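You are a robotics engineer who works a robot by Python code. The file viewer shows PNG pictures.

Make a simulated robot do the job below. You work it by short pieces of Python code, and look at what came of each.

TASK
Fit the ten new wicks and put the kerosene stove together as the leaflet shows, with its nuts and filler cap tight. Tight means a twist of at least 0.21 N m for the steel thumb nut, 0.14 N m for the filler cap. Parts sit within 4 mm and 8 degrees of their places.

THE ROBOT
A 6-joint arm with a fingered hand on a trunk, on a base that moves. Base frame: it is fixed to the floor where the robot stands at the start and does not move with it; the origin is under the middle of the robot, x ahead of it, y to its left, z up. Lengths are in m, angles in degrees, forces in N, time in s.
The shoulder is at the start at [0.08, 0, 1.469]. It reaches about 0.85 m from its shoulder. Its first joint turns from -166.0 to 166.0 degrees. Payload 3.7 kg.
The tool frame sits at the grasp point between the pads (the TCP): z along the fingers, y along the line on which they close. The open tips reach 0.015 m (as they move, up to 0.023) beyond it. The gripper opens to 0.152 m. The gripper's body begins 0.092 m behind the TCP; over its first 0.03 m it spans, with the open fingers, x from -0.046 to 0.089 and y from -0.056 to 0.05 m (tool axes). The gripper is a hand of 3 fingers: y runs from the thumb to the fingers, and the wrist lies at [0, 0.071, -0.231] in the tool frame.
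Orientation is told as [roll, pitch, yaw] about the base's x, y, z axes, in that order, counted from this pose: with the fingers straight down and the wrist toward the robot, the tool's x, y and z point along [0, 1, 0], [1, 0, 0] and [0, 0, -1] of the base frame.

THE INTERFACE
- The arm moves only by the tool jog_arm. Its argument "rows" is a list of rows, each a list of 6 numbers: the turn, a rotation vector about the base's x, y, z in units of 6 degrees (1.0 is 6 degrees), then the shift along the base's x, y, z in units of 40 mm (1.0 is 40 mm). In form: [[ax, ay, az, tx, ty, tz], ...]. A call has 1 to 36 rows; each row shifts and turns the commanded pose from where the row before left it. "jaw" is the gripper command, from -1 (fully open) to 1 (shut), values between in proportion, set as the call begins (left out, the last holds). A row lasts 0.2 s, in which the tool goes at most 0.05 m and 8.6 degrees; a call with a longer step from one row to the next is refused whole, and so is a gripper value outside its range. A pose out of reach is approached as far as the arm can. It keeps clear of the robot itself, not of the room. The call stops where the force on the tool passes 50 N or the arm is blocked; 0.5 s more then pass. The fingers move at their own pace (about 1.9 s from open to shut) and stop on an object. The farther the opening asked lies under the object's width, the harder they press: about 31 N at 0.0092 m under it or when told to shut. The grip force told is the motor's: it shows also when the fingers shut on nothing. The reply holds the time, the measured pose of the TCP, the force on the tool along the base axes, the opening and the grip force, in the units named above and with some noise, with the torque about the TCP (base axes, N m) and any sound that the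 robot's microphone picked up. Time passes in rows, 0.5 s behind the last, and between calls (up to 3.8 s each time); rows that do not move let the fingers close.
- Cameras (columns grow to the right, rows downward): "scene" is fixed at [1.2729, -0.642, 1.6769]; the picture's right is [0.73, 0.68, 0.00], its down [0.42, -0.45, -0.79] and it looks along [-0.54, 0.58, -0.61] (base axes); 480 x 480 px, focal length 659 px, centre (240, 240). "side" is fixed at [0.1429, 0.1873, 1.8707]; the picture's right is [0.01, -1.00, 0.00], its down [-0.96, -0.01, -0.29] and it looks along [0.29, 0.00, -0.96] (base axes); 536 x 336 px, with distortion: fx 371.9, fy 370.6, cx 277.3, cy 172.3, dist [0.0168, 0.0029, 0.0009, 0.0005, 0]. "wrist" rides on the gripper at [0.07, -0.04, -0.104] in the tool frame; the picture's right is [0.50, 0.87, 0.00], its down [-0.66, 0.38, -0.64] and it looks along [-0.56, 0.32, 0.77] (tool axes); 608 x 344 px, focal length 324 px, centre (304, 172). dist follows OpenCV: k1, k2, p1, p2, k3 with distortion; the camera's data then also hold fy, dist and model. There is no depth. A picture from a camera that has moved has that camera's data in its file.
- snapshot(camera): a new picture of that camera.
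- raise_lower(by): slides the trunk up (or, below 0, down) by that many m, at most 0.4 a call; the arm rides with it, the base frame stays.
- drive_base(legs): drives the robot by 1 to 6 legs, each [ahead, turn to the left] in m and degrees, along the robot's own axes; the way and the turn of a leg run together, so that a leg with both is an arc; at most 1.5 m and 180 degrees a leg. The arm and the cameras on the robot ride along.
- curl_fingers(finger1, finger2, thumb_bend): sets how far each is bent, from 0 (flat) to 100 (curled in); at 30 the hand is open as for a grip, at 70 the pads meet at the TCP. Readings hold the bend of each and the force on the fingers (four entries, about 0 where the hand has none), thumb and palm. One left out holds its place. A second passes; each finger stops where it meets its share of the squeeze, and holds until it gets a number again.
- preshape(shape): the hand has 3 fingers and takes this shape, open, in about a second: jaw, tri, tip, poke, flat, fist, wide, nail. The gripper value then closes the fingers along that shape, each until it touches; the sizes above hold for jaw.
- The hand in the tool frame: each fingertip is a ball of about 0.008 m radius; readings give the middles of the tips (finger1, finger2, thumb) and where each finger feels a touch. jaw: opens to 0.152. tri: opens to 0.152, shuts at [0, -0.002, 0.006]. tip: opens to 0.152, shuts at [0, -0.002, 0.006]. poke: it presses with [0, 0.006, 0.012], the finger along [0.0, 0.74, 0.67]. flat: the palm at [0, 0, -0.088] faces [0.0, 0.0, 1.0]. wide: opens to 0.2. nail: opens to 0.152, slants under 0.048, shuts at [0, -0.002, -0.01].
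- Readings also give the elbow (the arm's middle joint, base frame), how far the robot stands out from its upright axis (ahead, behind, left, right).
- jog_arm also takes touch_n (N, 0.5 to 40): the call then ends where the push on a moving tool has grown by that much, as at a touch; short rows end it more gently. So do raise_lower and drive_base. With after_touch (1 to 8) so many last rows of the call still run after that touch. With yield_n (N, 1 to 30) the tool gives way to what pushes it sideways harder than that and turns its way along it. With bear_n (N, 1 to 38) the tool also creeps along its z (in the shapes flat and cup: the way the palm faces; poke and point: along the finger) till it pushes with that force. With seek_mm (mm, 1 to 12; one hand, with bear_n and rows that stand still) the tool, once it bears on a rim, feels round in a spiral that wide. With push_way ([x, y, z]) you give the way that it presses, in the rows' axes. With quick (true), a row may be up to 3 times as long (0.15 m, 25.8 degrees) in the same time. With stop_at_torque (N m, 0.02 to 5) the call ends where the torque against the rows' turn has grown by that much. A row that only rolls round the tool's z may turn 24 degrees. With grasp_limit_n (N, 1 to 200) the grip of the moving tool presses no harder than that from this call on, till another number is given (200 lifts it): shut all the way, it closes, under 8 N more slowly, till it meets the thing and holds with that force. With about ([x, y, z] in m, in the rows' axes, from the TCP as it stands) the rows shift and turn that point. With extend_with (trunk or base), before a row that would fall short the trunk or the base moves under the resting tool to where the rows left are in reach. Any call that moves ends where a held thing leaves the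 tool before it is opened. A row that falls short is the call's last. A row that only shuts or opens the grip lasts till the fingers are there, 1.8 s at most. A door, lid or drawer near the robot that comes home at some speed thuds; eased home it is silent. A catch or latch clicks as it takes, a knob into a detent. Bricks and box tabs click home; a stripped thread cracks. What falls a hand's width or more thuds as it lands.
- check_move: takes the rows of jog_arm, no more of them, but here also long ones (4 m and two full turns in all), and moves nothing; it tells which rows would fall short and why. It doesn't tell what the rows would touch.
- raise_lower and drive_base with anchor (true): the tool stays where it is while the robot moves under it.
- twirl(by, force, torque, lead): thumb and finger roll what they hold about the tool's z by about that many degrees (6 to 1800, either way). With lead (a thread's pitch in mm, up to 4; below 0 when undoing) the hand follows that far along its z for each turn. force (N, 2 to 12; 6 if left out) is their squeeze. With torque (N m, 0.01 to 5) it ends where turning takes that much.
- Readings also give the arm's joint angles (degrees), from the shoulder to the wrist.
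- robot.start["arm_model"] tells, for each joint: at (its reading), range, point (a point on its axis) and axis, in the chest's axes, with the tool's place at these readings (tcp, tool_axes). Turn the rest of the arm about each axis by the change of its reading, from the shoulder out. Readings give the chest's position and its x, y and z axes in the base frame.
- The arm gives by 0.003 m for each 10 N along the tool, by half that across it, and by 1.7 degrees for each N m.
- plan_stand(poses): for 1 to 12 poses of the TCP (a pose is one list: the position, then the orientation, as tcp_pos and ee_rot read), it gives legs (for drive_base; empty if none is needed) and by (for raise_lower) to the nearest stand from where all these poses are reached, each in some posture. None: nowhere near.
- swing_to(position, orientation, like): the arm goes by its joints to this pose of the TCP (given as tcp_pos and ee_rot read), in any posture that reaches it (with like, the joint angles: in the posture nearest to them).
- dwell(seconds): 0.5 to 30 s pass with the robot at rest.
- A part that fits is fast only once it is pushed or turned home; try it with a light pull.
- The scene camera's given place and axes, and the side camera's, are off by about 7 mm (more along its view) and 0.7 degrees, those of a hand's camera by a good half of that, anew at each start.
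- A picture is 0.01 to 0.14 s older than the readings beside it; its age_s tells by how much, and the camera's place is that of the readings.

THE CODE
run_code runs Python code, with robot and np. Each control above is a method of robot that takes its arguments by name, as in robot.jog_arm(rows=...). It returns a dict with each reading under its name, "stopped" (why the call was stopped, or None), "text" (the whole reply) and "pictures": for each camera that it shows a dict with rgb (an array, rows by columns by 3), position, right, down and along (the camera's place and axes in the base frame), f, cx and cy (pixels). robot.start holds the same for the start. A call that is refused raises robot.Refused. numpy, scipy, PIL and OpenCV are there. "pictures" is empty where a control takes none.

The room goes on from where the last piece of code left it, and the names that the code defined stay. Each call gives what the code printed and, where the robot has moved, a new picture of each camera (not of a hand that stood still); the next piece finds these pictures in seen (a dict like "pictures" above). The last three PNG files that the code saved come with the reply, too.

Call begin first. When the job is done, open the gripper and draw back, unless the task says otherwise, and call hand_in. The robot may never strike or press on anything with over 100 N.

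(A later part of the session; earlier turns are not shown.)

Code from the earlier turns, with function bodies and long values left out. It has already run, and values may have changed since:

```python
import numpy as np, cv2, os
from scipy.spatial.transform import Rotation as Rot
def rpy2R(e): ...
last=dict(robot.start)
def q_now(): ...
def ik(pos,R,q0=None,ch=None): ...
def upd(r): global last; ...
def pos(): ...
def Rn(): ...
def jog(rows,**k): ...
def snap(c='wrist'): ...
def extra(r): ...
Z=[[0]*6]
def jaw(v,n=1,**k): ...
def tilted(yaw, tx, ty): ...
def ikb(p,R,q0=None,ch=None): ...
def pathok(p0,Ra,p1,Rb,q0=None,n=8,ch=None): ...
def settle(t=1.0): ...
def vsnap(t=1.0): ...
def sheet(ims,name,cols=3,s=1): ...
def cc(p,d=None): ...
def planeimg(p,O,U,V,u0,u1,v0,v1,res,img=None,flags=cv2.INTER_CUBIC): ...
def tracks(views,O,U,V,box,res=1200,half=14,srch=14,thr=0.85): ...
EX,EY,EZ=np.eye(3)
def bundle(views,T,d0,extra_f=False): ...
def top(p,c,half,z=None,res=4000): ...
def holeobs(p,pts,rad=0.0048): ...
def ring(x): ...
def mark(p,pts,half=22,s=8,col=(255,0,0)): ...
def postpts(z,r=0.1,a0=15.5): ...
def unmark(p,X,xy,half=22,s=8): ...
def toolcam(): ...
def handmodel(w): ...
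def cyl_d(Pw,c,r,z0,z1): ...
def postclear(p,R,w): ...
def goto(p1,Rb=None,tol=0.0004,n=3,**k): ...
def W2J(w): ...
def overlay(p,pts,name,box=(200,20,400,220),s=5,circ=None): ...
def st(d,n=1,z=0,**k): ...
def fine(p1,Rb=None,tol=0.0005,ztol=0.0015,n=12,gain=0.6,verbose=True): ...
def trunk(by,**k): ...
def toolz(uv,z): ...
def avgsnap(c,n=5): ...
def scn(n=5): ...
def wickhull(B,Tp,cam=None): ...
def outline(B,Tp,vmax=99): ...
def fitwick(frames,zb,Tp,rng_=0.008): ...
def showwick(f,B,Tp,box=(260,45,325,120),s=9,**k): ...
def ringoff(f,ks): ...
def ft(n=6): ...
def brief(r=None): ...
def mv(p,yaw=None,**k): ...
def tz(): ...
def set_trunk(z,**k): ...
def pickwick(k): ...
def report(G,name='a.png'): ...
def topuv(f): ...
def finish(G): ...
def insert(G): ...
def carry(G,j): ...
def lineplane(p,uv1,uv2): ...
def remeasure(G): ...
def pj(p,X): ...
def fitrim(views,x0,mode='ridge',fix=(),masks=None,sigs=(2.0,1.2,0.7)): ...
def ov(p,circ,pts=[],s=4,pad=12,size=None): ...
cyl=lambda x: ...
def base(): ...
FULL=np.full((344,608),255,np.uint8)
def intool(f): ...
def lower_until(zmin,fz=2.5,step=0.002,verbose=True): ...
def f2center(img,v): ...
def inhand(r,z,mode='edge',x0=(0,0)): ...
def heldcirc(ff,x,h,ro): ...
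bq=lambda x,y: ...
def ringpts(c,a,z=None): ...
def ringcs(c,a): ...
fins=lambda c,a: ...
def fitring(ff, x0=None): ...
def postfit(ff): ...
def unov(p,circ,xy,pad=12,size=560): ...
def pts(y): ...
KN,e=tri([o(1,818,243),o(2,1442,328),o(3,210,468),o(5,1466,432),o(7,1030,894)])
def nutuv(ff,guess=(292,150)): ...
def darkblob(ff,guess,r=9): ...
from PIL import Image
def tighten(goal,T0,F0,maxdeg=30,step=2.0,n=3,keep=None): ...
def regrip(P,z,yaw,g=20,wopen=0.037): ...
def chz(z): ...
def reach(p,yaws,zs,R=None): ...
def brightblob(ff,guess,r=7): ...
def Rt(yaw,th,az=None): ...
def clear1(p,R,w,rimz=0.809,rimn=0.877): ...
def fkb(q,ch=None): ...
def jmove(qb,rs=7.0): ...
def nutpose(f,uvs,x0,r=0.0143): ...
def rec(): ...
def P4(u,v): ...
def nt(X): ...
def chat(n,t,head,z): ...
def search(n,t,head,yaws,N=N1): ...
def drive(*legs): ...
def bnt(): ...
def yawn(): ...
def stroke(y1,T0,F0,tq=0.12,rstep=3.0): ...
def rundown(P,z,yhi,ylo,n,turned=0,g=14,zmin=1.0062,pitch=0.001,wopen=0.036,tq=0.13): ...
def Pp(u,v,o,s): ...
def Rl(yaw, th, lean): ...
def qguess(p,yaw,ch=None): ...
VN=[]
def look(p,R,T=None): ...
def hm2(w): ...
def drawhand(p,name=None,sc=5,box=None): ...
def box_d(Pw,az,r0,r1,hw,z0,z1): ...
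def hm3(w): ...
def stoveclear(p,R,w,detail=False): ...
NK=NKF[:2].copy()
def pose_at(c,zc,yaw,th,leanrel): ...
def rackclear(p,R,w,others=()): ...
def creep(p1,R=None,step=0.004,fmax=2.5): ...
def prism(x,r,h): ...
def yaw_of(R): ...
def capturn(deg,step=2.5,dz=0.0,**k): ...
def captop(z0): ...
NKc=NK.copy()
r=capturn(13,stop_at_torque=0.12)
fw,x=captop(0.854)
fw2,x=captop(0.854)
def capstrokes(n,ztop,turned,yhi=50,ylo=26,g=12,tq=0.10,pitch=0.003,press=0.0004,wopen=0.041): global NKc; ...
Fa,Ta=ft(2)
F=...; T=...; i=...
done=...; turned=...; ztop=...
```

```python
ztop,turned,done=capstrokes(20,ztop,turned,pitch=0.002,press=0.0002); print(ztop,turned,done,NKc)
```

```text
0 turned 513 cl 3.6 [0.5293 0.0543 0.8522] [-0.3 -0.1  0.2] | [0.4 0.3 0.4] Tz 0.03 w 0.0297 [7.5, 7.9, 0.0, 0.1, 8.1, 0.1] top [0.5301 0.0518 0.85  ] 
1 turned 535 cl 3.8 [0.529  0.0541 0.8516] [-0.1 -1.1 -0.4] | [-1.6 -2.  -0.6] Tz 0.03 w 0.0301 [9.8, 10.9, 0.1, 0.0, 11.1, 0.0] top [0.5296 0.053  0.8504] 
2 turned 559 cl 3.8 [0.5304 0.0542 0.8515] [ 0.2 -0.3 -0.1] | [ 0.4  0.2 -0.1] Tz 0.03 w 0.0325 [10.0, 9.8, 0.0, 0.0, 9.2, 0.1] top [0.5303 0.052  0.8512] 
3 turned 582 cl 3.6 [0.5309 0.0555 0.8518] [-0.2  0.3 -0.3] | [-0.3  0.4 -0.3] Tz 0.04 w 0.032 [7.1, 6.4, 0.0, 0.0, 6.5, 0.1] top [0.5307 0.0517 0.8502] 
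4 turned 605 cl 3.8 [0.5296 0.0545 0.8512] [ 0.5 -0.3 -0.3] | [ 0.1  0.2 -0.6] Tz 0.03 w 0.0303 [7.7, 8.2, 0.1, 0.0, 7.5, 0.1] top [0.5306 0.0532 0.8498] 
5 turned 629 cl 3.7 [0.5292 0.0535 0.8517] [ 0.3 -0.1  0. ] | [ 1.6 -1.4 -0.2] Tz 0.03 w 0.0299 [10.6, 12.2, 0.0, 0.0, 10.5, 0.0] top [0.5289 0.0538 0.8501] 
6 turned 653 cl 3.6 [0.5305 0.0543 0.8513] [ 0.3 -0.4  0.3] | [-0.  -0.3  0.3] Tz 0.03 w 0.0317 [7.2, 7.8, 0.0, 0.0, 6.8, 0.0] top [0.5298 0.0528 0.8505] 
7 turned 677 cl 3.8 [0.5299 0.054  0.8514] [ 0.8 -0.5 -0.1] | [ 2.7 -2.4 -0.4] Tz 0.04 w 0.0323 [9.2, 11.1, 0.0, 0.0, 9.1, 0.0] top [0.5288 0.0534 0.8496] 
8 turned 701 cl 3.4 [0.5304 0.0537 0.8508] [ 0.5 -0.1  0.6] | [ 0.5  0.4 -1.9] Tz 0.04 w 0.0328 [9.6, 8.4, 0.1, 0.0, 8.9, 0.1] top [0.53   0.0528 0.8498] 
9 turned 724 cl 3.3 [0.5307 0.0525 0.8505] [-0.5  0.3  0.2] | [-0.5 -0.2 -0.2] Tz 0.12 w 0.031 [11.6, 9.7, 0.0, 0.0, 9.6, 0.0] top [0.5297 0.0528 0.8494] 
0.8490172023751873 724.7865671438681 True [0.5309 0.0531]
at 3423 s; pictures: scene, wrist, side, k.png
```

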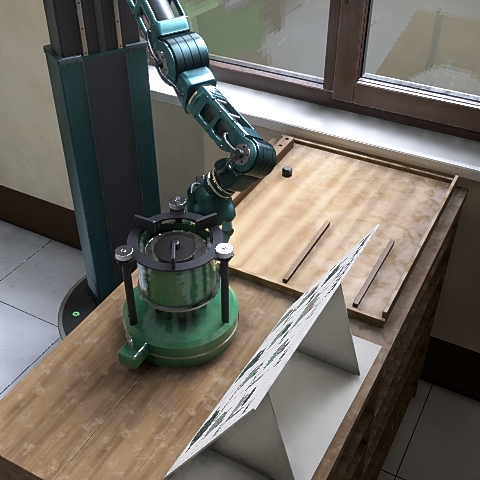

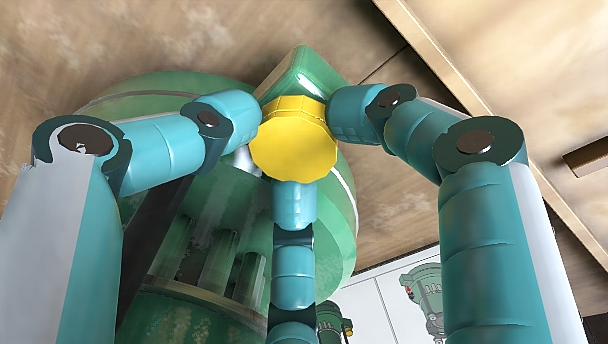

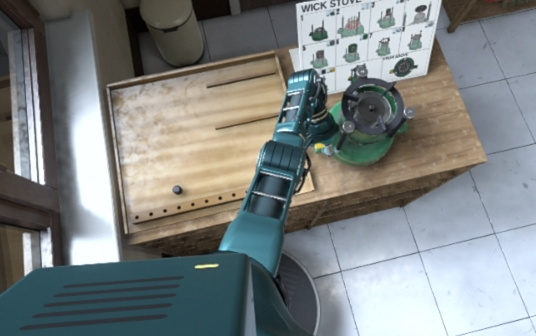

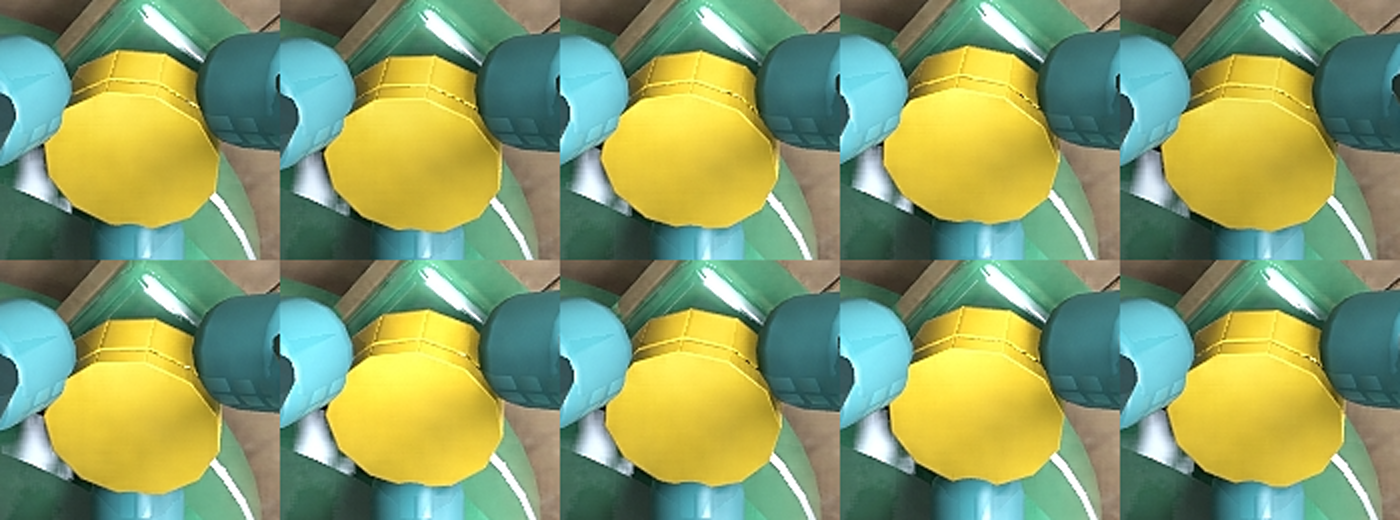

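```python
def captighten(goal,ztop,yhi=50,ylo=29,g=20,step=3.0):
    jog(Z*1,jaw=W2J(0.041)); p,R=pose_at(NKc,ztop-0.0035,yhi,8.0,60)
    mv(p,R,rstep=4); fine(p,R,verbose=False,tol=0.0008,ztol=0.001,n=6)
    F0,T0=ft(4); print('open',np.round(F0,1),np.round(T0,3),last.get('touch'))
    jog(Z*3,jaw=1.0,grasp_limit_n=g); settle(0.5); kk=[]; t=0
    while yaw_of(Rn())>ylo+1:
        r=capturn(step,step=step); F,T=ft(4); t=T[2]
        if t>goal-0.03: F2,T2=ft(4); t=(t+T2[2])/2
        print('yaw %.1f Tz %.3f'%(yaw_of(Rn()),t),np.round(F-F0,1),last['finger forces'],last['tcp_pos'],np.round(np.array(last['touch'])[:,2],4),*[l for l in extra(r) if not l.startswith(('touch:','mean force'))])
        kk.append(snap()['rgb'][70:200,225:365])
        if t>=goal or r['stopped'] or np.linalg.norm(F-F0)>8: break
    return t,kk
t,kk=captighten(0.205,0.8495)
sheet(kk,'k.png',4,2.5)
```

```text
open [-0.   0.  -0.1] [-0.01   0.005 -0.005] None
yaw 47.2 Tz 0.120 [-2.1 -1.2  0.1] [16.9, 17.3, 0.0, 0.0, 16.9, 0.1] [0.5295, 0.0557, 0.8511] [0.0063 0.0062 0.0058]
yaw 44.4 Tz 0.138 [-1.8 -0.8  0. ] [17.5, 18.3, 0.0, 0.0, 16.2, 0.0] [0.5298, 0.0559, 0.8512] [0.0066 0.0065 0.0062]
yaw 41.5 Tz 0.172 [-0.4  0.6  0.2] [18.2, 18.6, 0.0, 0.0, 15.6, 0.1] [0.5298, 0.0559, 0.8512] [0.0062 0.0054 0.0057]
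yaw 38.5 Tz 0.184 [-1.7  1.8  0.2] [18.0, 16.9, 0.1, 0.0, 15.9, 0.0] [0.5296, 0.0557, 0.8516] [0.0059 0.0064 0.0063]
yaw 35.2 Tz 0.188 [-0.8  0.3  0.1] [17.8, 17.1, 0.0, 0.0, 16.5, 0.0] [0.5298, 0.0559, 0.8515] [0.006  0.0068 0.0062]
yaw 32.4 Tz 0.220 [-0.1  0.1  0.1] [18.1, 18.0, 0.1, 0.1, 17.6, 0.0] [0.5301, 0.0559, 0.8515] [0.006  0.0058 0.0043]
at 3456 s; pictures: scene, wrist, side, k.png
```

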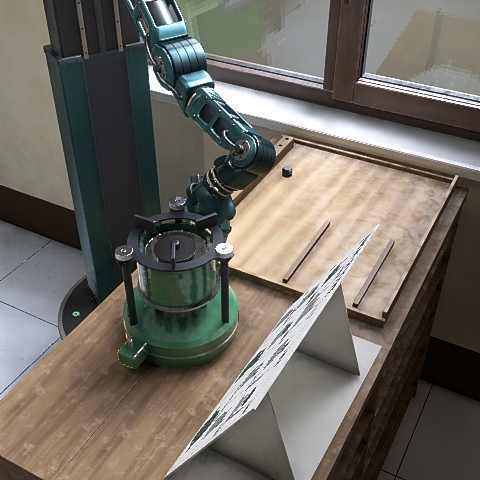

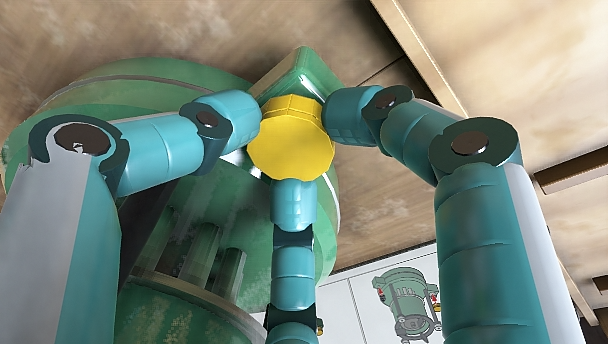

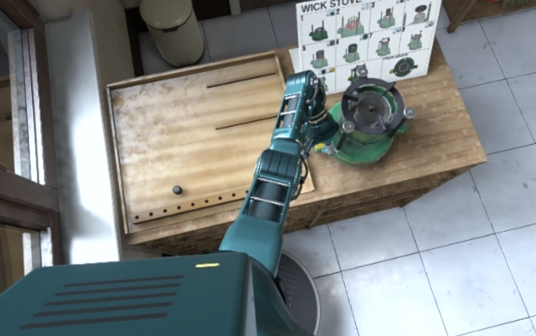

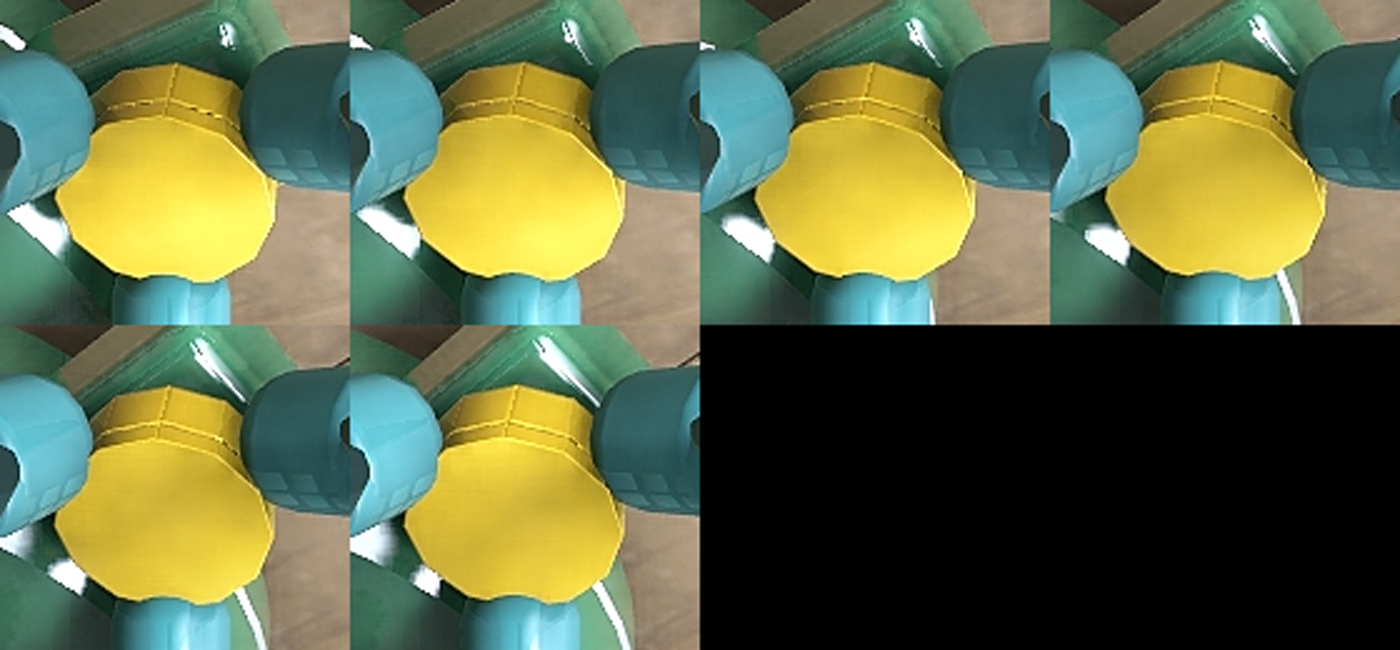

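```python
jog(Z*2,jaw=W2J(0.041)); settle(0.5); brief()
p,R=pose_at(NKc+[0,0.001],0.847,36,10.0,60); print([round(stoveclear(p+[0,0,dz],R,0.041)*1000,1) for dz in (0,0.01,0.02,0.025)])
mv(p,R,rstep=2); 
for i in range(3):
    trunk(0.008); settle(0.5); print(pos(),last['mean force'],last.get('touch'))
mv(pos()+[0,0.06,0.01],R,step=0.01); brief()
mv([0.47,0.15,0.93],Rl(60,8,150),step=0.015,rstep=4); jog(Z*2,jaw=W2J(0.07))
mv([0.455,0.085,0.93],Rl(60,8,150),step=0.015); fK=cc(vsnap(1.0))
x=fitrim([fK],[*NK,0.849,0.017],'edge',fix=(3,),masks=[FULL],sigs=(1.5,0.8)); print(x)
sheet([ov(fK,[(np.r_[NK,0.849],0.017)],pad=30,size=600),ov(VN[3],[(np.r_[NK,0.849],0.017)],pad=30,size=600)],'k.png',2)
```

```text
t 3458.3 pos [0.5301, 0.0553, 0.8513] rot [-6.6, 3.7, 31.9] F [0.08, -0.08, 0.05] T [0.04, -0.01, 0.01] w 0.04 g 0.0 q [-3, 41, 39, -35, -107, -45]
[np.float64(8.0), np.float64(7.5), np.float64(6.6), np.float64(5.0)]
[0.5333 0.055  0.8615] [0.37, 0.25, -0.09] None
[0.5312 0.0544 0.8706] [0.18, -0.58, 0.03] None
[0.5323 0.0546 0.8778] [-0.15, 0.12, -0.26] None
t 3465.0 pos [0.5306, 0.1148, 0.8894] rot [-8.8, 5.3, 35.8] F [0.2, 0.0, 0.3] T [0.0, 0.0, -0.01] w 0.04 g 0.1 q [-11, 35, 51, -37, -115, -45]
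Traceback (most recent call last):
  File "code183", line 7, in <module>
    mv([0.47,0.15,0.93],Rl(60,8,150),step=0.015,rstep=4); jog(Z*2,jaw=W2J(0.07))
    ~~^^^^^^^^^^^^^^^^^^^^^^^^^^^^^^^^^^^^^^^^^^^^^^^^^^
  File "code40", line 8, in mv
    r=move(p,R,quiet=True,**k)
  File "code4", line 26, in move
    if w>0.004: raise RuntimeError('path not ok %.4f\n%s'%(w,np.round(qs)))
                ^^^^^^^^^^^^^^^^^^^^^^^^^^^^^^^^^^^^^^^^^^^^^^^^^^^^^^^^^^^
RuntimeError: path not ok 0.0644
[[ -11.   32.   57.  -39. -115.  -50.]
 [ -12.   29.   65.  -40. -115.  -55.]
 [ -12.   25.   71.  -41. -115.  -59.]
 [ -12.   22.   78.  -42. -115.  -63.]
 [ -13.   20.   83.  -43. -115.  -67.]
 [ -13.   17.   88.  -43. -115.  -71.]
 [ -14.   15.   93.  -43. -115.  -74.]
 [ -14.   13.   97.  -44. -115.  -78.]]
at 3465 s; pictures: scene, wrist, side
```

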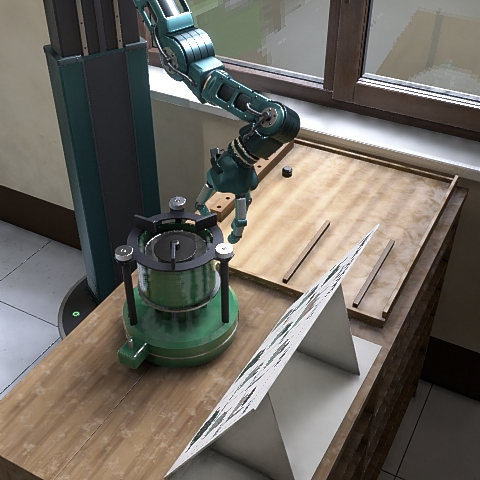

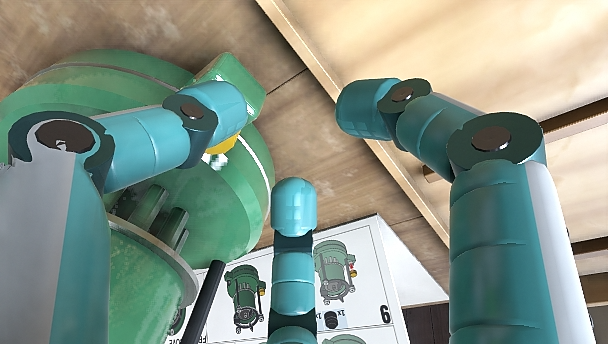

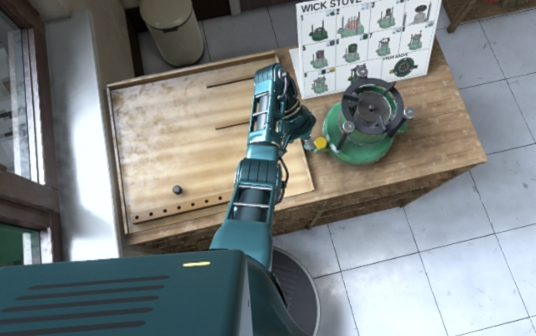

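```python
trunk(0.04)
mv([0.47,0.15,0.93],Rl(62,8,150),step=0.015,rstep=4); jog(Z*2,jaw=W2J(0.07))
mv([0.455,0.085,0.93],Rl(60,8,150),step=0.015); fK=cc(vsnap(1.0))
x=fitrim([fK],[*NK,0.849,0.017],'edge',fix=(3,),masks=[FULL],sigs=(1.5,0.8)); print(x)
sheet([ov(fK,[(np.r_[NK,0.849],0.017)],pad=30,size=600),ov(VN[3],[(np.r_[NK,0.849],0.017)],pad=30,size=600)],'k.png',2)
```

```text
Traceback (most recent call last):
  File "code184", line 2, in <module>
    mv([0.47,0.15,0.93],Rl(62,8,150),step=0.015,rstep=4); jog(Z*2,jaw=W2J(0.07))
    ~~^^^^^^^^^^^^^^^^^^^^^^^^^^^^^^^^^^^^^^^^^^^^^^^^^^
  File "code40", line 8, in mv
    r=move(p,R,quiet=True,**k)
  File "code4", line 26, in move
    if w>0.004: raise RuntimeError('path not ok %.4f\n%s'%(w,np.round(qs)))
                ^^^^^^^^^^^^^^^^^^^^^^^^^^^^^^^^^^^^^^^^^^^^^^^^^^^^^^^^^^^
RuntimeError: path not ok 0.0101
[[ -12.   32.   57.  -39. -115.  -49.]
 [ -12.   29.   63.  -40. -115.  -53.]
 [ -13.   26.   69.  -41. -115.  -57.]
 [ -13.   23.   74.  -42. -115.  -61.]
 [ -13.   20.   78.  -42. -114.  -64.]
 [ -14.   18.   83.  -42. -113.  -68.]
 [ -14.   15.   86.  -42. -112.  -71.]
 [ -15.   13.   90.  -42. -111.  -73.]]
at 3466 s; pictures: scene, wrist, side
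```

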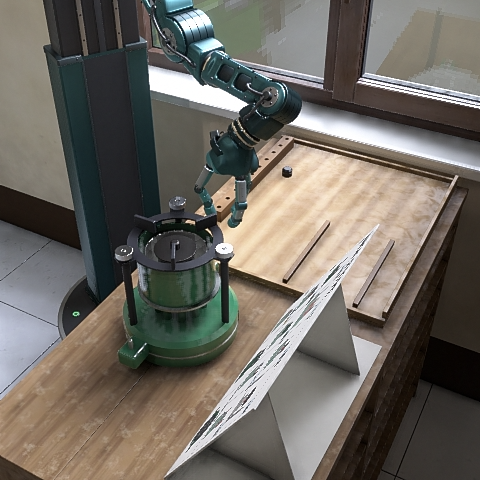

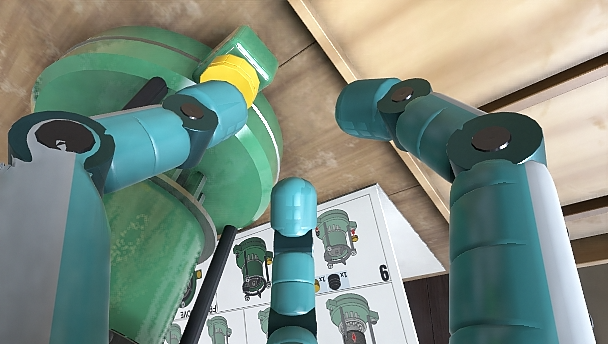

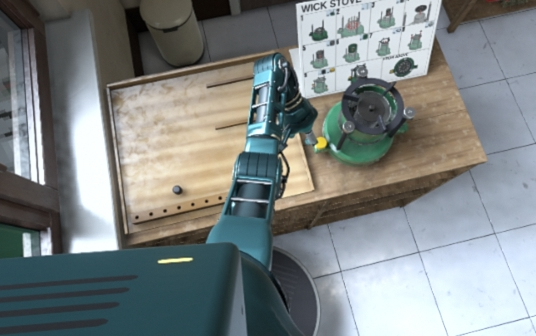

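```python
mv([0.525,0.125,0.925],Rl(55,8,140),step=0.015,rstep=4)
mv([0.47,0.15,0.93],Rl(65,8,150),step=0.015,rstep=4); jog(Z*2,jaw=W2J(0.07))
mv([0.455,0.085,0.93],Rl(60,8,150),step=0.015); fK=cc(vsnap(1.0))
x=fitrim([fK],[*NK,0.849,0.017],'edge',fix=(3,),masks=[FULL],sigs=(1.5,0.8)); print(x)
sheet([ov(fK,[(np.r_[NK,0.849],0.017)],pad=30,size=600),ov(VN[3],[(np.r_[NK,0.849],0.017)],pad=30,size=600)],'k.png',2)
```

```text
[0.5286 0.0532 0.8507 0.017 ]
at 3472 s; pictures: scene, wrist, side, k.png
```

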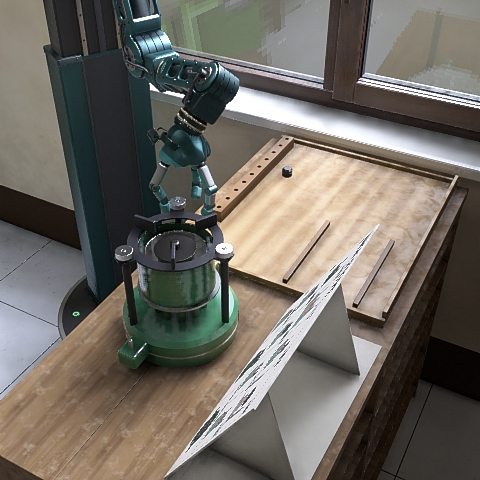

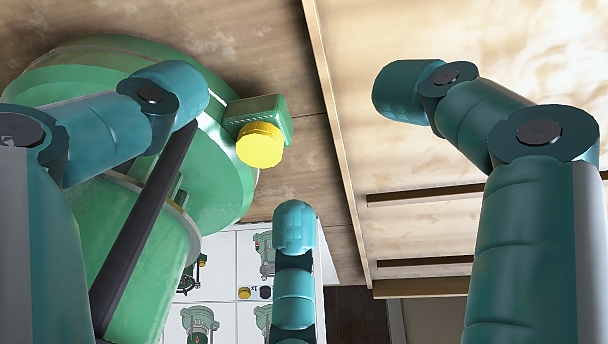

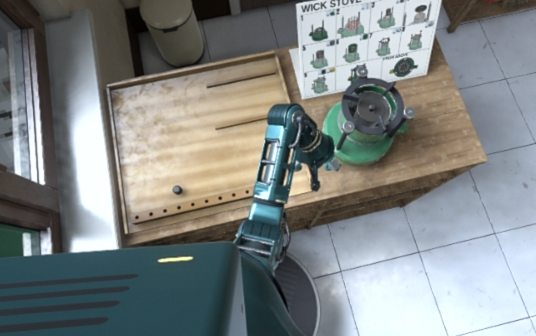

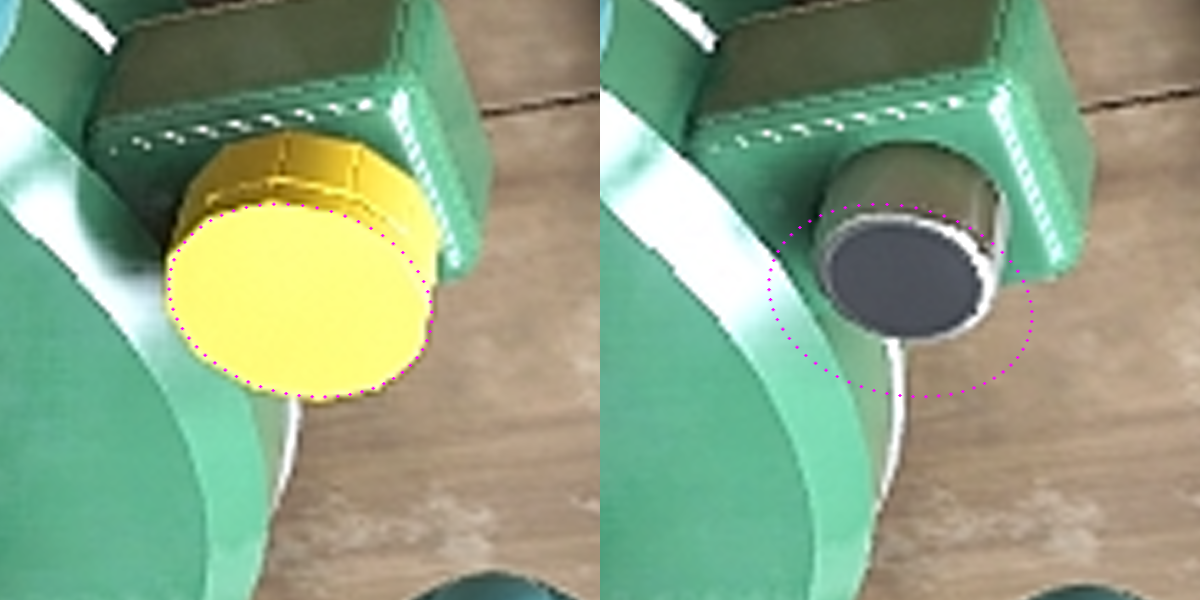

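```python
SPX=np.array([0.5965,-0.1955])
res=[]
for y in range(0,360,5):
    for lr in range(0,360,30):
        for th in (6,8,10):
            c=min(stoveclear(*pose_at(SPX,z,y,th,lr),w) for z,w in ((0.845,0.034),(0.856,0.026),(0.868,0.034)))
            res.append((round(c*1000,1),y,lr,th))
for th in (6,8,10): print(th,[(float(a),b,c) for a,b,c,d in sorted([r for r in res if r[3]==th],reverse=True)[:12]])
mv([0.47,0.16,0.95],Rl(75,4,150),step=0.02); mv([0.50,0.32,0.95],130); 
mv([0.43,0.44,0.91],180); trunk(-0.04); fk1=cc(vsnap(1.0)); brief()
mv([0.40,0.475,0.865],194); fk2=cc(vsnap(1.0))
sheet([ov(f,[(KN,0.0095)],[KN],pad=25,size=600) for f in (fk1,fk2)],'k.png',2)
```

```text
6 [(3.1, 225, 90), (2.8, 245, 90), (2.8, 240, 90), (2.7, 250, 60), (2.6, 230, 90), (2.4, 235, 90), (2.0, 235, 120), (2.0, 220, 90), (2.0, 55, 270), (1.9, 255, 60), (1.9, 250, 90), (1.8, 245, 60)]
8 [(7.0, 225, 90), (6.6, 230, 90), (6.4, 235, 90), (6.2, 220, 90), (6.0, 245, 60), (5.7, 240, 90), (5.3, 240, 60), (5.3, 230, 120), (5.3, 230, 60), (5.2, 250, 60), (5.2, 235, 60), (5.1, 245, 90)]
10 [(9.1, 220, 90), (8.4, 225, 90), (8.1, 235, 60), (8.1, 230, 60), (7.6, 240, 60), (7.5, 225, 60), (7.4, 105, 210), (7.3, 230, 90), (7.2, 110, 210), (7.0, 100, 210), (6.5, 245, 60), (6.5, 225, 120)]
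t 3480.3 pos [0.4301, 0.4388, 0.869] rot [0.2, -0.2, 179.9] F [-0.05, 0.13, -0.28] T [0.05, -0.02, 0.03] w 0.07 g 0.1 q [-54, 5, 96, -25, -70, -140]
at 3482 s; pictures: scene, wrist, side, k.png
```

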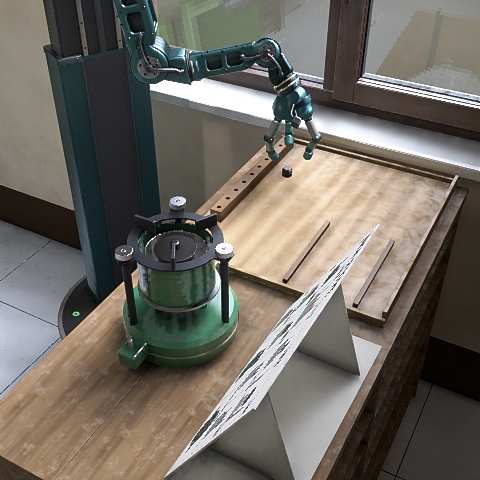

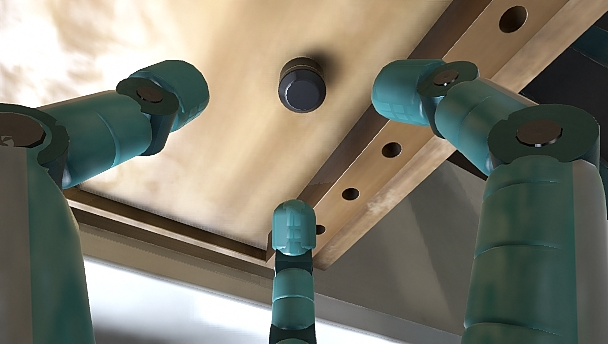

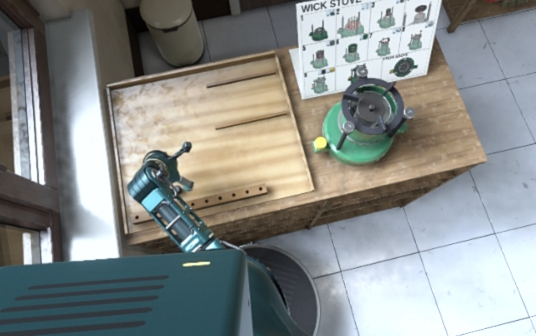

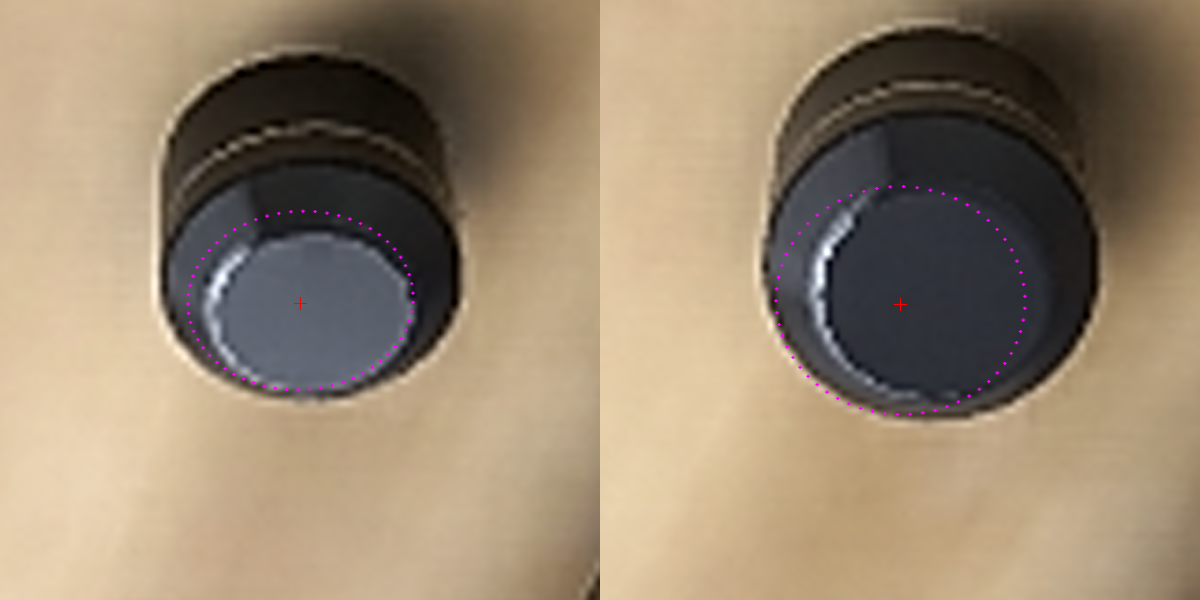

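```python
mv([0.36,0.50,0.865],200); fk3=cc(vsnap(1.0)); 
mv([0.45,0.47,0.84],165); fk4=cc(vsnap(1.0)); 
V=[fk1,fk2,fk4]
xs=fitrim(V,[0.392,0.4745,0.803,0.013],'edge',masks=[FULL]*3,sigs=(1.5,0.8)); print('shoulder',xs)
xt=fitrim([fk1,fk4],[*xs[:2],xs[2]+0.004,0.0087],'edge',fix=(0,1),masks=[FULL]*2,sigs=(1.0,0.8)); print('top',xt)
sheet([ov(f,[(xs[:3],xs[3]),(xt[:3],xt[3]),(np.r_[xs[:2],0.7875],0.013)],pad=12,size=440) for f in V],'k.png',3)
KN=xs.copy()
for y in (280,290,300,314):
    p,R=pose_at(KN[:2],0.7995,y,8,75); print(y,rackclear(p,R,0.036),[ (z,np.round(q).astype(int).tolist() if e<1e-3 else 'x') for z in (1.3,1.35,1.4) for q,e in [ik(p,R,qguess(p,y),chz(z))]])
for n,t in [(0.06,-0.34),(0.06,-0.42),(0.06,-0.50),(0.02,-0.42)]:
    p,R=pose_at(SPX,0.85,230,8,75); print(n,t,[ (z,np.round(q).astype(int).tolist() if e<1e-3 else 'x') for z in (1.3,1.35,1.4) for q,e in [ik(p,R,qguess(p,230,chat(n,t,14.1,z)),chat(n,t,14.1,z))]])
```

```text
shoulder [0.3946 0.472  0.8061 0.0128]
top [0.3946 0.472  0.8119 0.0085]
280 [-1.2] [(1.3, [-42, 14, 95, 43, -100, 120]), (1.35, [-42, 13, 86, 42, -92, 113]), (1.4, [-42, 14, 74, 43, -83, 105])]
290 [2.5] [(1.3, [-42, 16, 92, 44, -105, 112]), (1.35, [-42, 16, 82, 43, -97, 105]), (1.4, [-42, 16, 70, 43, -89, 97])]
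300 [7.1] [(1.3, [-43, 19, 88, 45, -110, 105]), (1.35, [-43, 18, 78, 43, -103, 97]), (1.4, [-43, 19, 66, 42, -94, 89])]
314 [14.6] [(1.3, 'x'), (1.35, [-44, 21, 73, 41, -110, 86]), (1.4, [-44, 23, 59, 39, -100, 78])]
0.06 -0.34 [(1.3, [11, 13, 108, 34, -93, 147]), (1.35, [11, 10, 101, 34, -85, 141]), (1.4, [11, 9, 91, 35, -76, 135])]
0.06 -0.42 [(1.3, [-2, 12, 110, 27, -88, 157]), (1.35, [-2, 9, 102, 28, -79, 152]), (1.4, [-2, 8, 93, 29, -69, 146])]
0.06 -0.5 [(1.3, [-15, 14, 107, 20, -83, 166]), (1.35, [-15, 11, 99, 20, -73, 163]), (1.4, [-15, 10, 90, 22, -63, 159])]
0.02 -0.42 [(1.3, [-2, 18, 100, 27, -85, 155]), (1.35, [-2, 16, 93, 28, -76, 150]), (1.4, [-2, 15, 83, 30, -67, 145])]
at 3487 s; pictures: scene, wrist, side, k.png
```

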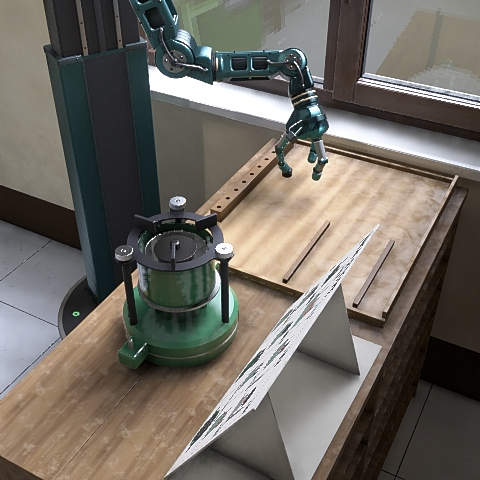

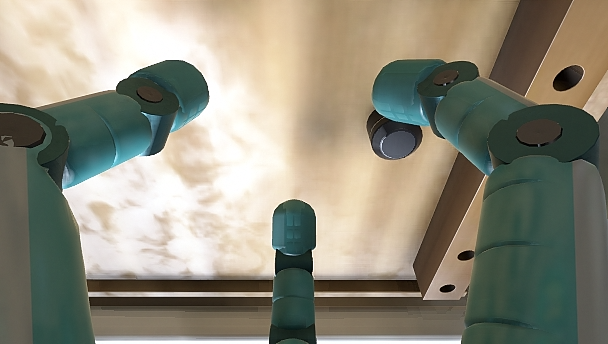

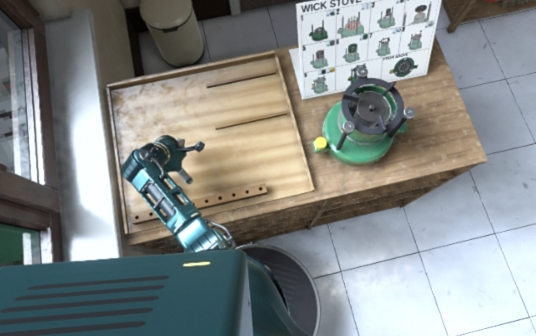

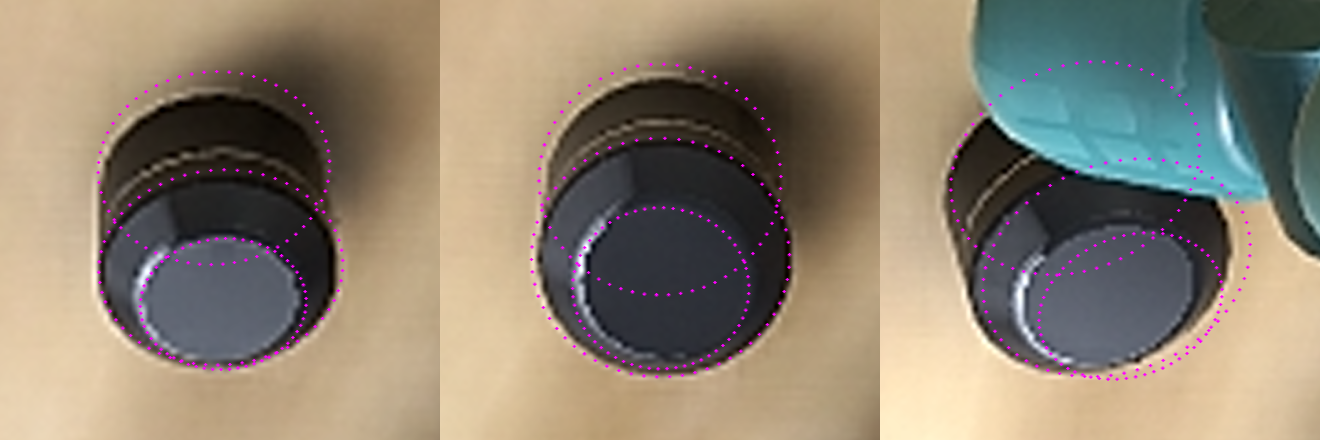

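```python
trunk(0.05); mv([0.52,0.40,0.98],165); upd(robot.raise_lower(by=1.47-tz(),anchor=True)); mv([0.60,0.33,1.08],150)
qa=q_now(); qb,e=ik(np.array([0.60,0.33,1.08]),rpy2R([0,0,230]),np.array([-20,35,85,25,-90,140.])); print(qa,qb,e)
jmove(qb); brief()
jog(Z*2,jaw=W2J(0.037))
mv([0.50,0.42,0.95],275,step=0.02)
pk,Rk=pose_at(np.array([0.393,0.474]),0.7995,305,8,75)
mv(pk+[0,0,0.11],Rk,step=0.02); trunk(-0.07); fine(pk+[0,0,0.04],Rk); brief(); print(tz(),last['elbow'])
fk5=cc(vsnap(1.0))
for z in (0.801,0.803,0.805):
    print(fitrim([fk5],[0.393,0.474,z,0.0128],'edge',fix=(2,),masks=[FULL],sigs=(2,1.2,0.8)),fitrim([fk2],[0.393,0.474,z,0.0128],'edge',fix=(2,),masks=[FULL],sigs=(1.2,0.8)),fitrim([fk1],[0.393,0.474,z,0.0128],'edge',fix=(2,),masks=[FULL],sigs=(1.2,0.8)))
x=fitrim([fk5],[0.393,0.474,0.803,0.0128],'edge',fix=(2,),masks=[FULL],sigs=(2,1.2,0.8))
Image.fromarray(ov(fk5,[(x[:3],x[3]),(np.r_[x[:2],0.7875],0.0128),(np.r_[x[:2],0.8075],0.0085)],size=600)).save('k.png')
```

```text
[ -32.3   32.8   89.3  -27.9  -91.8 -141.9] [-20.7887  32.5448  89.0735  27.0448 -90.8841 142.9159] 1.7458655330848513e-15
t 3501.1 pos [0.6001, 0.3299, 1.0789] rot [0.2, -0.1, -129.9] F [-0.2, 0.0, -0.2] T [0.01, 0.0, 0.01] w 0.0701 g 0.0 q [-21, 32, 89, 27, -91, 143]
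  fine err [-0.1 -0.4  1.4] it 1
t 3508.9 pos [0.3937, 0.4739, 0.8468] rot [-7.7, 1.8, -55.1] F [0.1, 0.1, -0.1] T [-0.01, 0.01, -0.01] w 0.036 g 0.0 q [-44, 19, 74, 42, -103, 92]
1.4004 [0.2311, 0.3036, 1.0896]
[0.3917 0.4729 0.801  0.0129] [0.3926 0.4734 0.801  0.0131] [0.3925 0.4757 0.801  0.0132]
[0.3924 0.474  0.803  0.0127] [0.3933 0.4727 0.803  0.013 ] [0.3934 0.4745 0.803  0.013 ]
[0.3931 0.475  0.805  0.0125] [0.394  0.472  0.805  0.0128] [0.3942 0.4732 0.805  0.0129]
at 3510 s; pictures: scene, wrist, side, k.png
```

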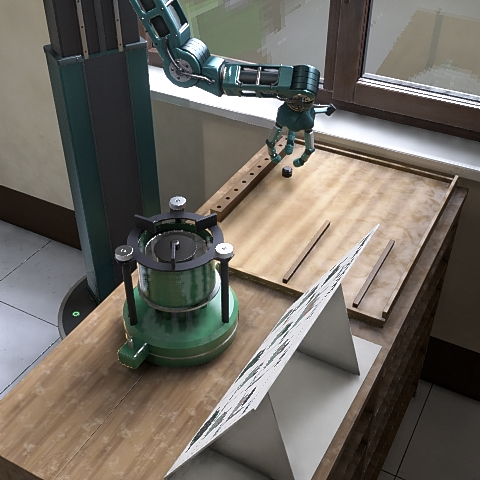

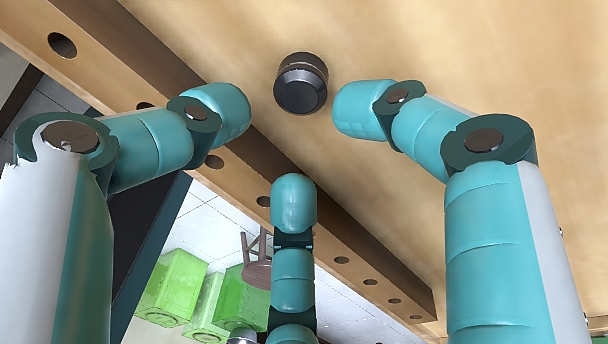

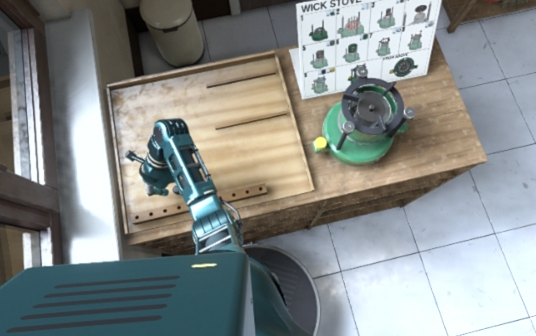

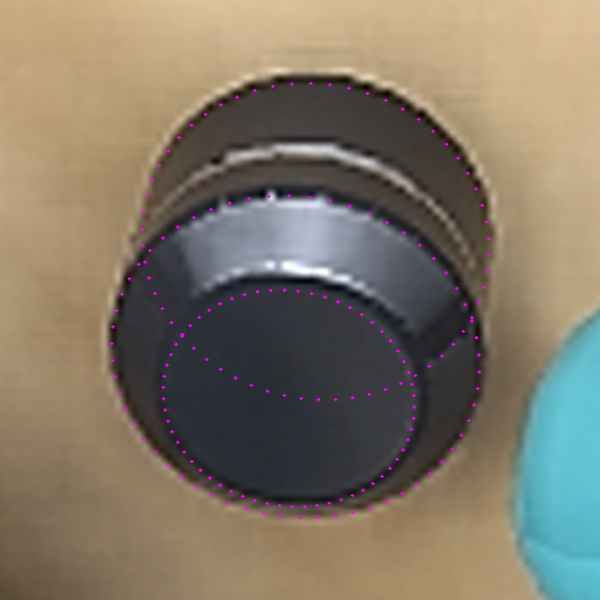

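```python
KN=np.array([0.3925,0.4739,0.803,0.0128])
pk,Rk=pose_at(KN[:2],0.7995,305,8,75); fine(pk+[0,0,0.04],Rk)
trunk(0.816-pos()[2]); fine(np.r_[pk[:2],0.816],Rk)
hit=lower_until(0.803,fz=0.8,step=0.0015); print(hit,last.get('touch'),last['finger forces'])
f0=cc(vsnap(0.5)); x=fitrim([f0],KN,'edge',fix=(2,3),masks=[FULL],sigs=(1.5,0.8)); print(x,x[:2]-(pos()+0.006*Rn()[:,2])[:2]); print('tips',np.round(np.array(last['fingertips'])@Rn().T+pos(),4))
jog(Z*4,jaw=1.0,grasp_limit_n=6); settle(0.6); brief(); print(last['finger forces'],last.get('touch'))
f1=cc(vsnap(0.5)); tt=last.get('touch')
if tt and all(t is not None and t[2]<0.0085 for t in tt):
    jog(Z*2,jaw=1.0,grasp_limit_n=12); f1=cc(vsnap(0.6)); Rpick=Rn().copy(); ppick=pos(); trunk(0.004); trunk(0.006)
f2=cc(vsnap(0.5)); brief(); print(last['finger forces'],last.get('touch'))
sheet([f['rgb'][80:210,220:370] for f in (f0,f1,f2)],'k.png',3,3)
```

```text
fine err [ 0.3 -0.4  1.3] it 0
  fine err [-1.5 -0.4  0.1] it 12
    [0.3939 0.4758 0.8141] [-0.01  0.08 -0.06] [-0.01, 0.02, 0.0]
    [0.3939 0.4741 0.8136] [ 0.13 -0.37 -0.14] [-0.03, 0.01, 0.02]
    [0.3933 0.4755 0.812 ] [-0.32 -0.05  0.21] [0.03, 0.04, 0.02]
    [0.3946 0.4749 0.8108] [ 0.11 -0.23 -0.34] [-0.03, 0.0, 0.01]
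    [0.3958 0.4745 0.8086] [ 0.13 -0.33  0.06] [0.01, 0.02, 0.04]
    [0.3941 0.4743 0.8071] [ 0.38 -0.02  0.46] [-0.01, 0.0, -0.01]
    [0.3944 0.4743 0.8068] [ 0.72 -0.01  2.52] [0.01, -0.05, 0.0]
True [[0.0237, 0.0086, 0.0154], None, None] [2.1, 0.0, 0.1, 0.0, 0.1, 0.0]
[0.3914 0.4729 0.803  0.0128] [-0.002  -0.0011]
tips [[0.4195 0.4769 0.7965]
 [0.3822 0.4502 0.8036]
 [0.3774 0.4962 0.8014]]
t 3530.0 pos [0.3942, 0.474, 0.8065] rot [-7.6, 1.9, -55.1] F [-0.14, 0.23, 0.09] T [0.0, -0.01, 0.01] w 0.0229 g 5.7 q [-44, 19, 74, 42, -103, 92]
[5.2, 5.5, 0.0, 0.0, 5.1, 0.0] [[0.0131, 0.0054, 0.0061], [-0.0104, 0.005, 0.0046], [0.0007, -0.0131, 0.0052]]
t 3534.1 pos [0.3948, 0.4743, 0.8165] rot [-7.6, 1.9, -55.1] F [0.11, 0.22, -0.59] T [0.0, 0.02, 0.03] w 0.0233 g 12.1 q [-44, 19, 75, 42, -103, 92]
[10.7, 10.3, 0.0, 0.0, 10.9, 0.0] [[0.013, 0.0053, 0.0053], [-0.0099, 0.0053, 0.0047], [0.001, -0.0124, 0.0051]]
at 3534 s; pictures: scene, wrist, side, k.png
```

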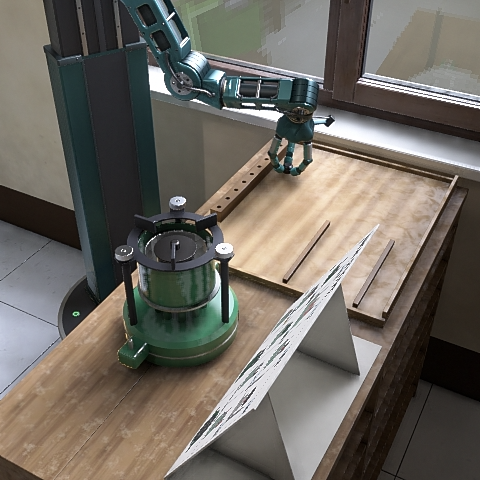

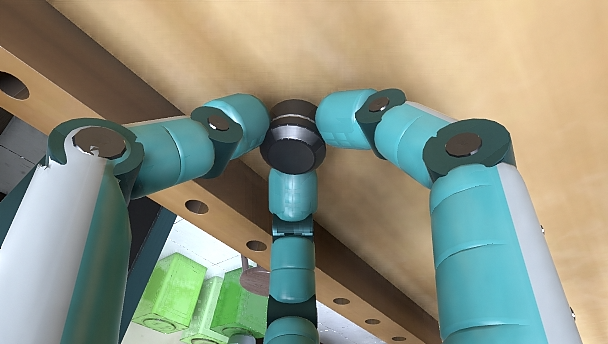

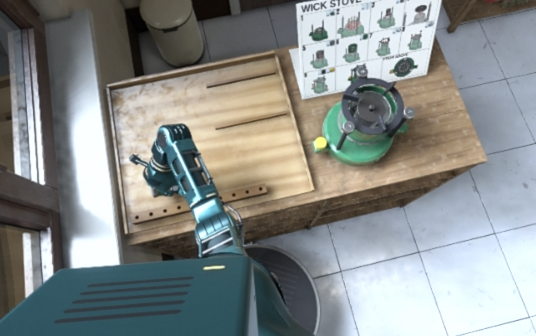

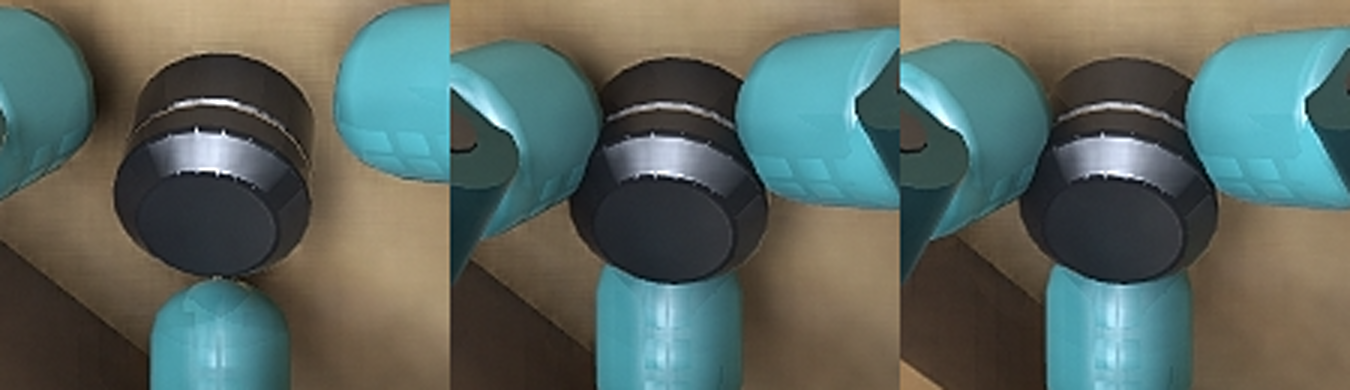

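```python
x=fitrim([f1],KN,'edge',fix=(2,3),masks=[FULL],sigs=(1.5,0.8)); print(x,f1['tcp'])
KSH=f1['R'].T@(x[:3]-f1['tcp']); KBOT=f1['R'].T@(x[:3]-[0,0,0.0155]-f1['tcp']); KAX=f1['R'].T@EZ; print(KSH,KBOT,KAX); fKref=f2
trunk(0.10); mv([0.48,0.36,0.98],Rl(260,8,335),step=0.02); mv([0.52,0.25,1.09],Rl(218,8,293),step=0.02)
set_trunk(1.475); brief(); print(tz())
r=upd(robot.drive_base(legs=[[0.0,57.0]],anchor=True)); brief(); base()
r=upd(robot.drive_base(legs=[[0.0,56.0]],anchor=True)); brief(); base()
```

```text
[0.3938 0.4729 0.803  0.0128] [0.3943 0.474  0.8066]
[-0.0005  0.0007  0.0037] [0.0015 0.0013 0.019 ] [-0.1322 -0.0332 -0.9907]
t 3541.1 pos [0.5191, 0.2491, 1.0944] rot [-7.7, 1.8, -142.2] F [0.6, 0.5, 0.3] T [-0.04, -0.02, 0.03] w 0.023 g 11.8 q [-7, 22, 110, 35, -103, 153]
1.4725
t 3550.3 pos [0.5191, 0.2514, 1.0962] rot [-7.7, 1.8, -141.6] F [0.4, 0.3, 0.5] T [-0.01, -0.01, -0.02] w 0.0236 g 11.7 q [60, 27, 101, 39, -104, 144]
base [0.0303, 0.2566, 41.5] chest [0.0247 0.2585 1.4725] n,t 0.087 0.2447 head 41.48 [0.43, 0.268, 0.304, 0.446]
t 3560.4 pos [0.5195, 0.2536, 1.0947] rot [-7.5, 1.9, -141.5] F [-0.4, 0.2, -0.6] T [0.01, 0.02, 0.02] w 0.0236 g 11.8 q [105, 36, 85, 39, -98, 138] stops so far: 1 stopped in leg 1: the robot was blocked (the scanner: something stands in the base's way); the commanded pose is now the measured one
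base [0.0252, 0.2589, 86.1] chest [0.0249 0.2585 1.4725] n,t 0.0872 0.2447 head 85.95 [0.268, 0.268, 0.304, 0.607]
at 3560 s; pictures: scene, wrist, side
```

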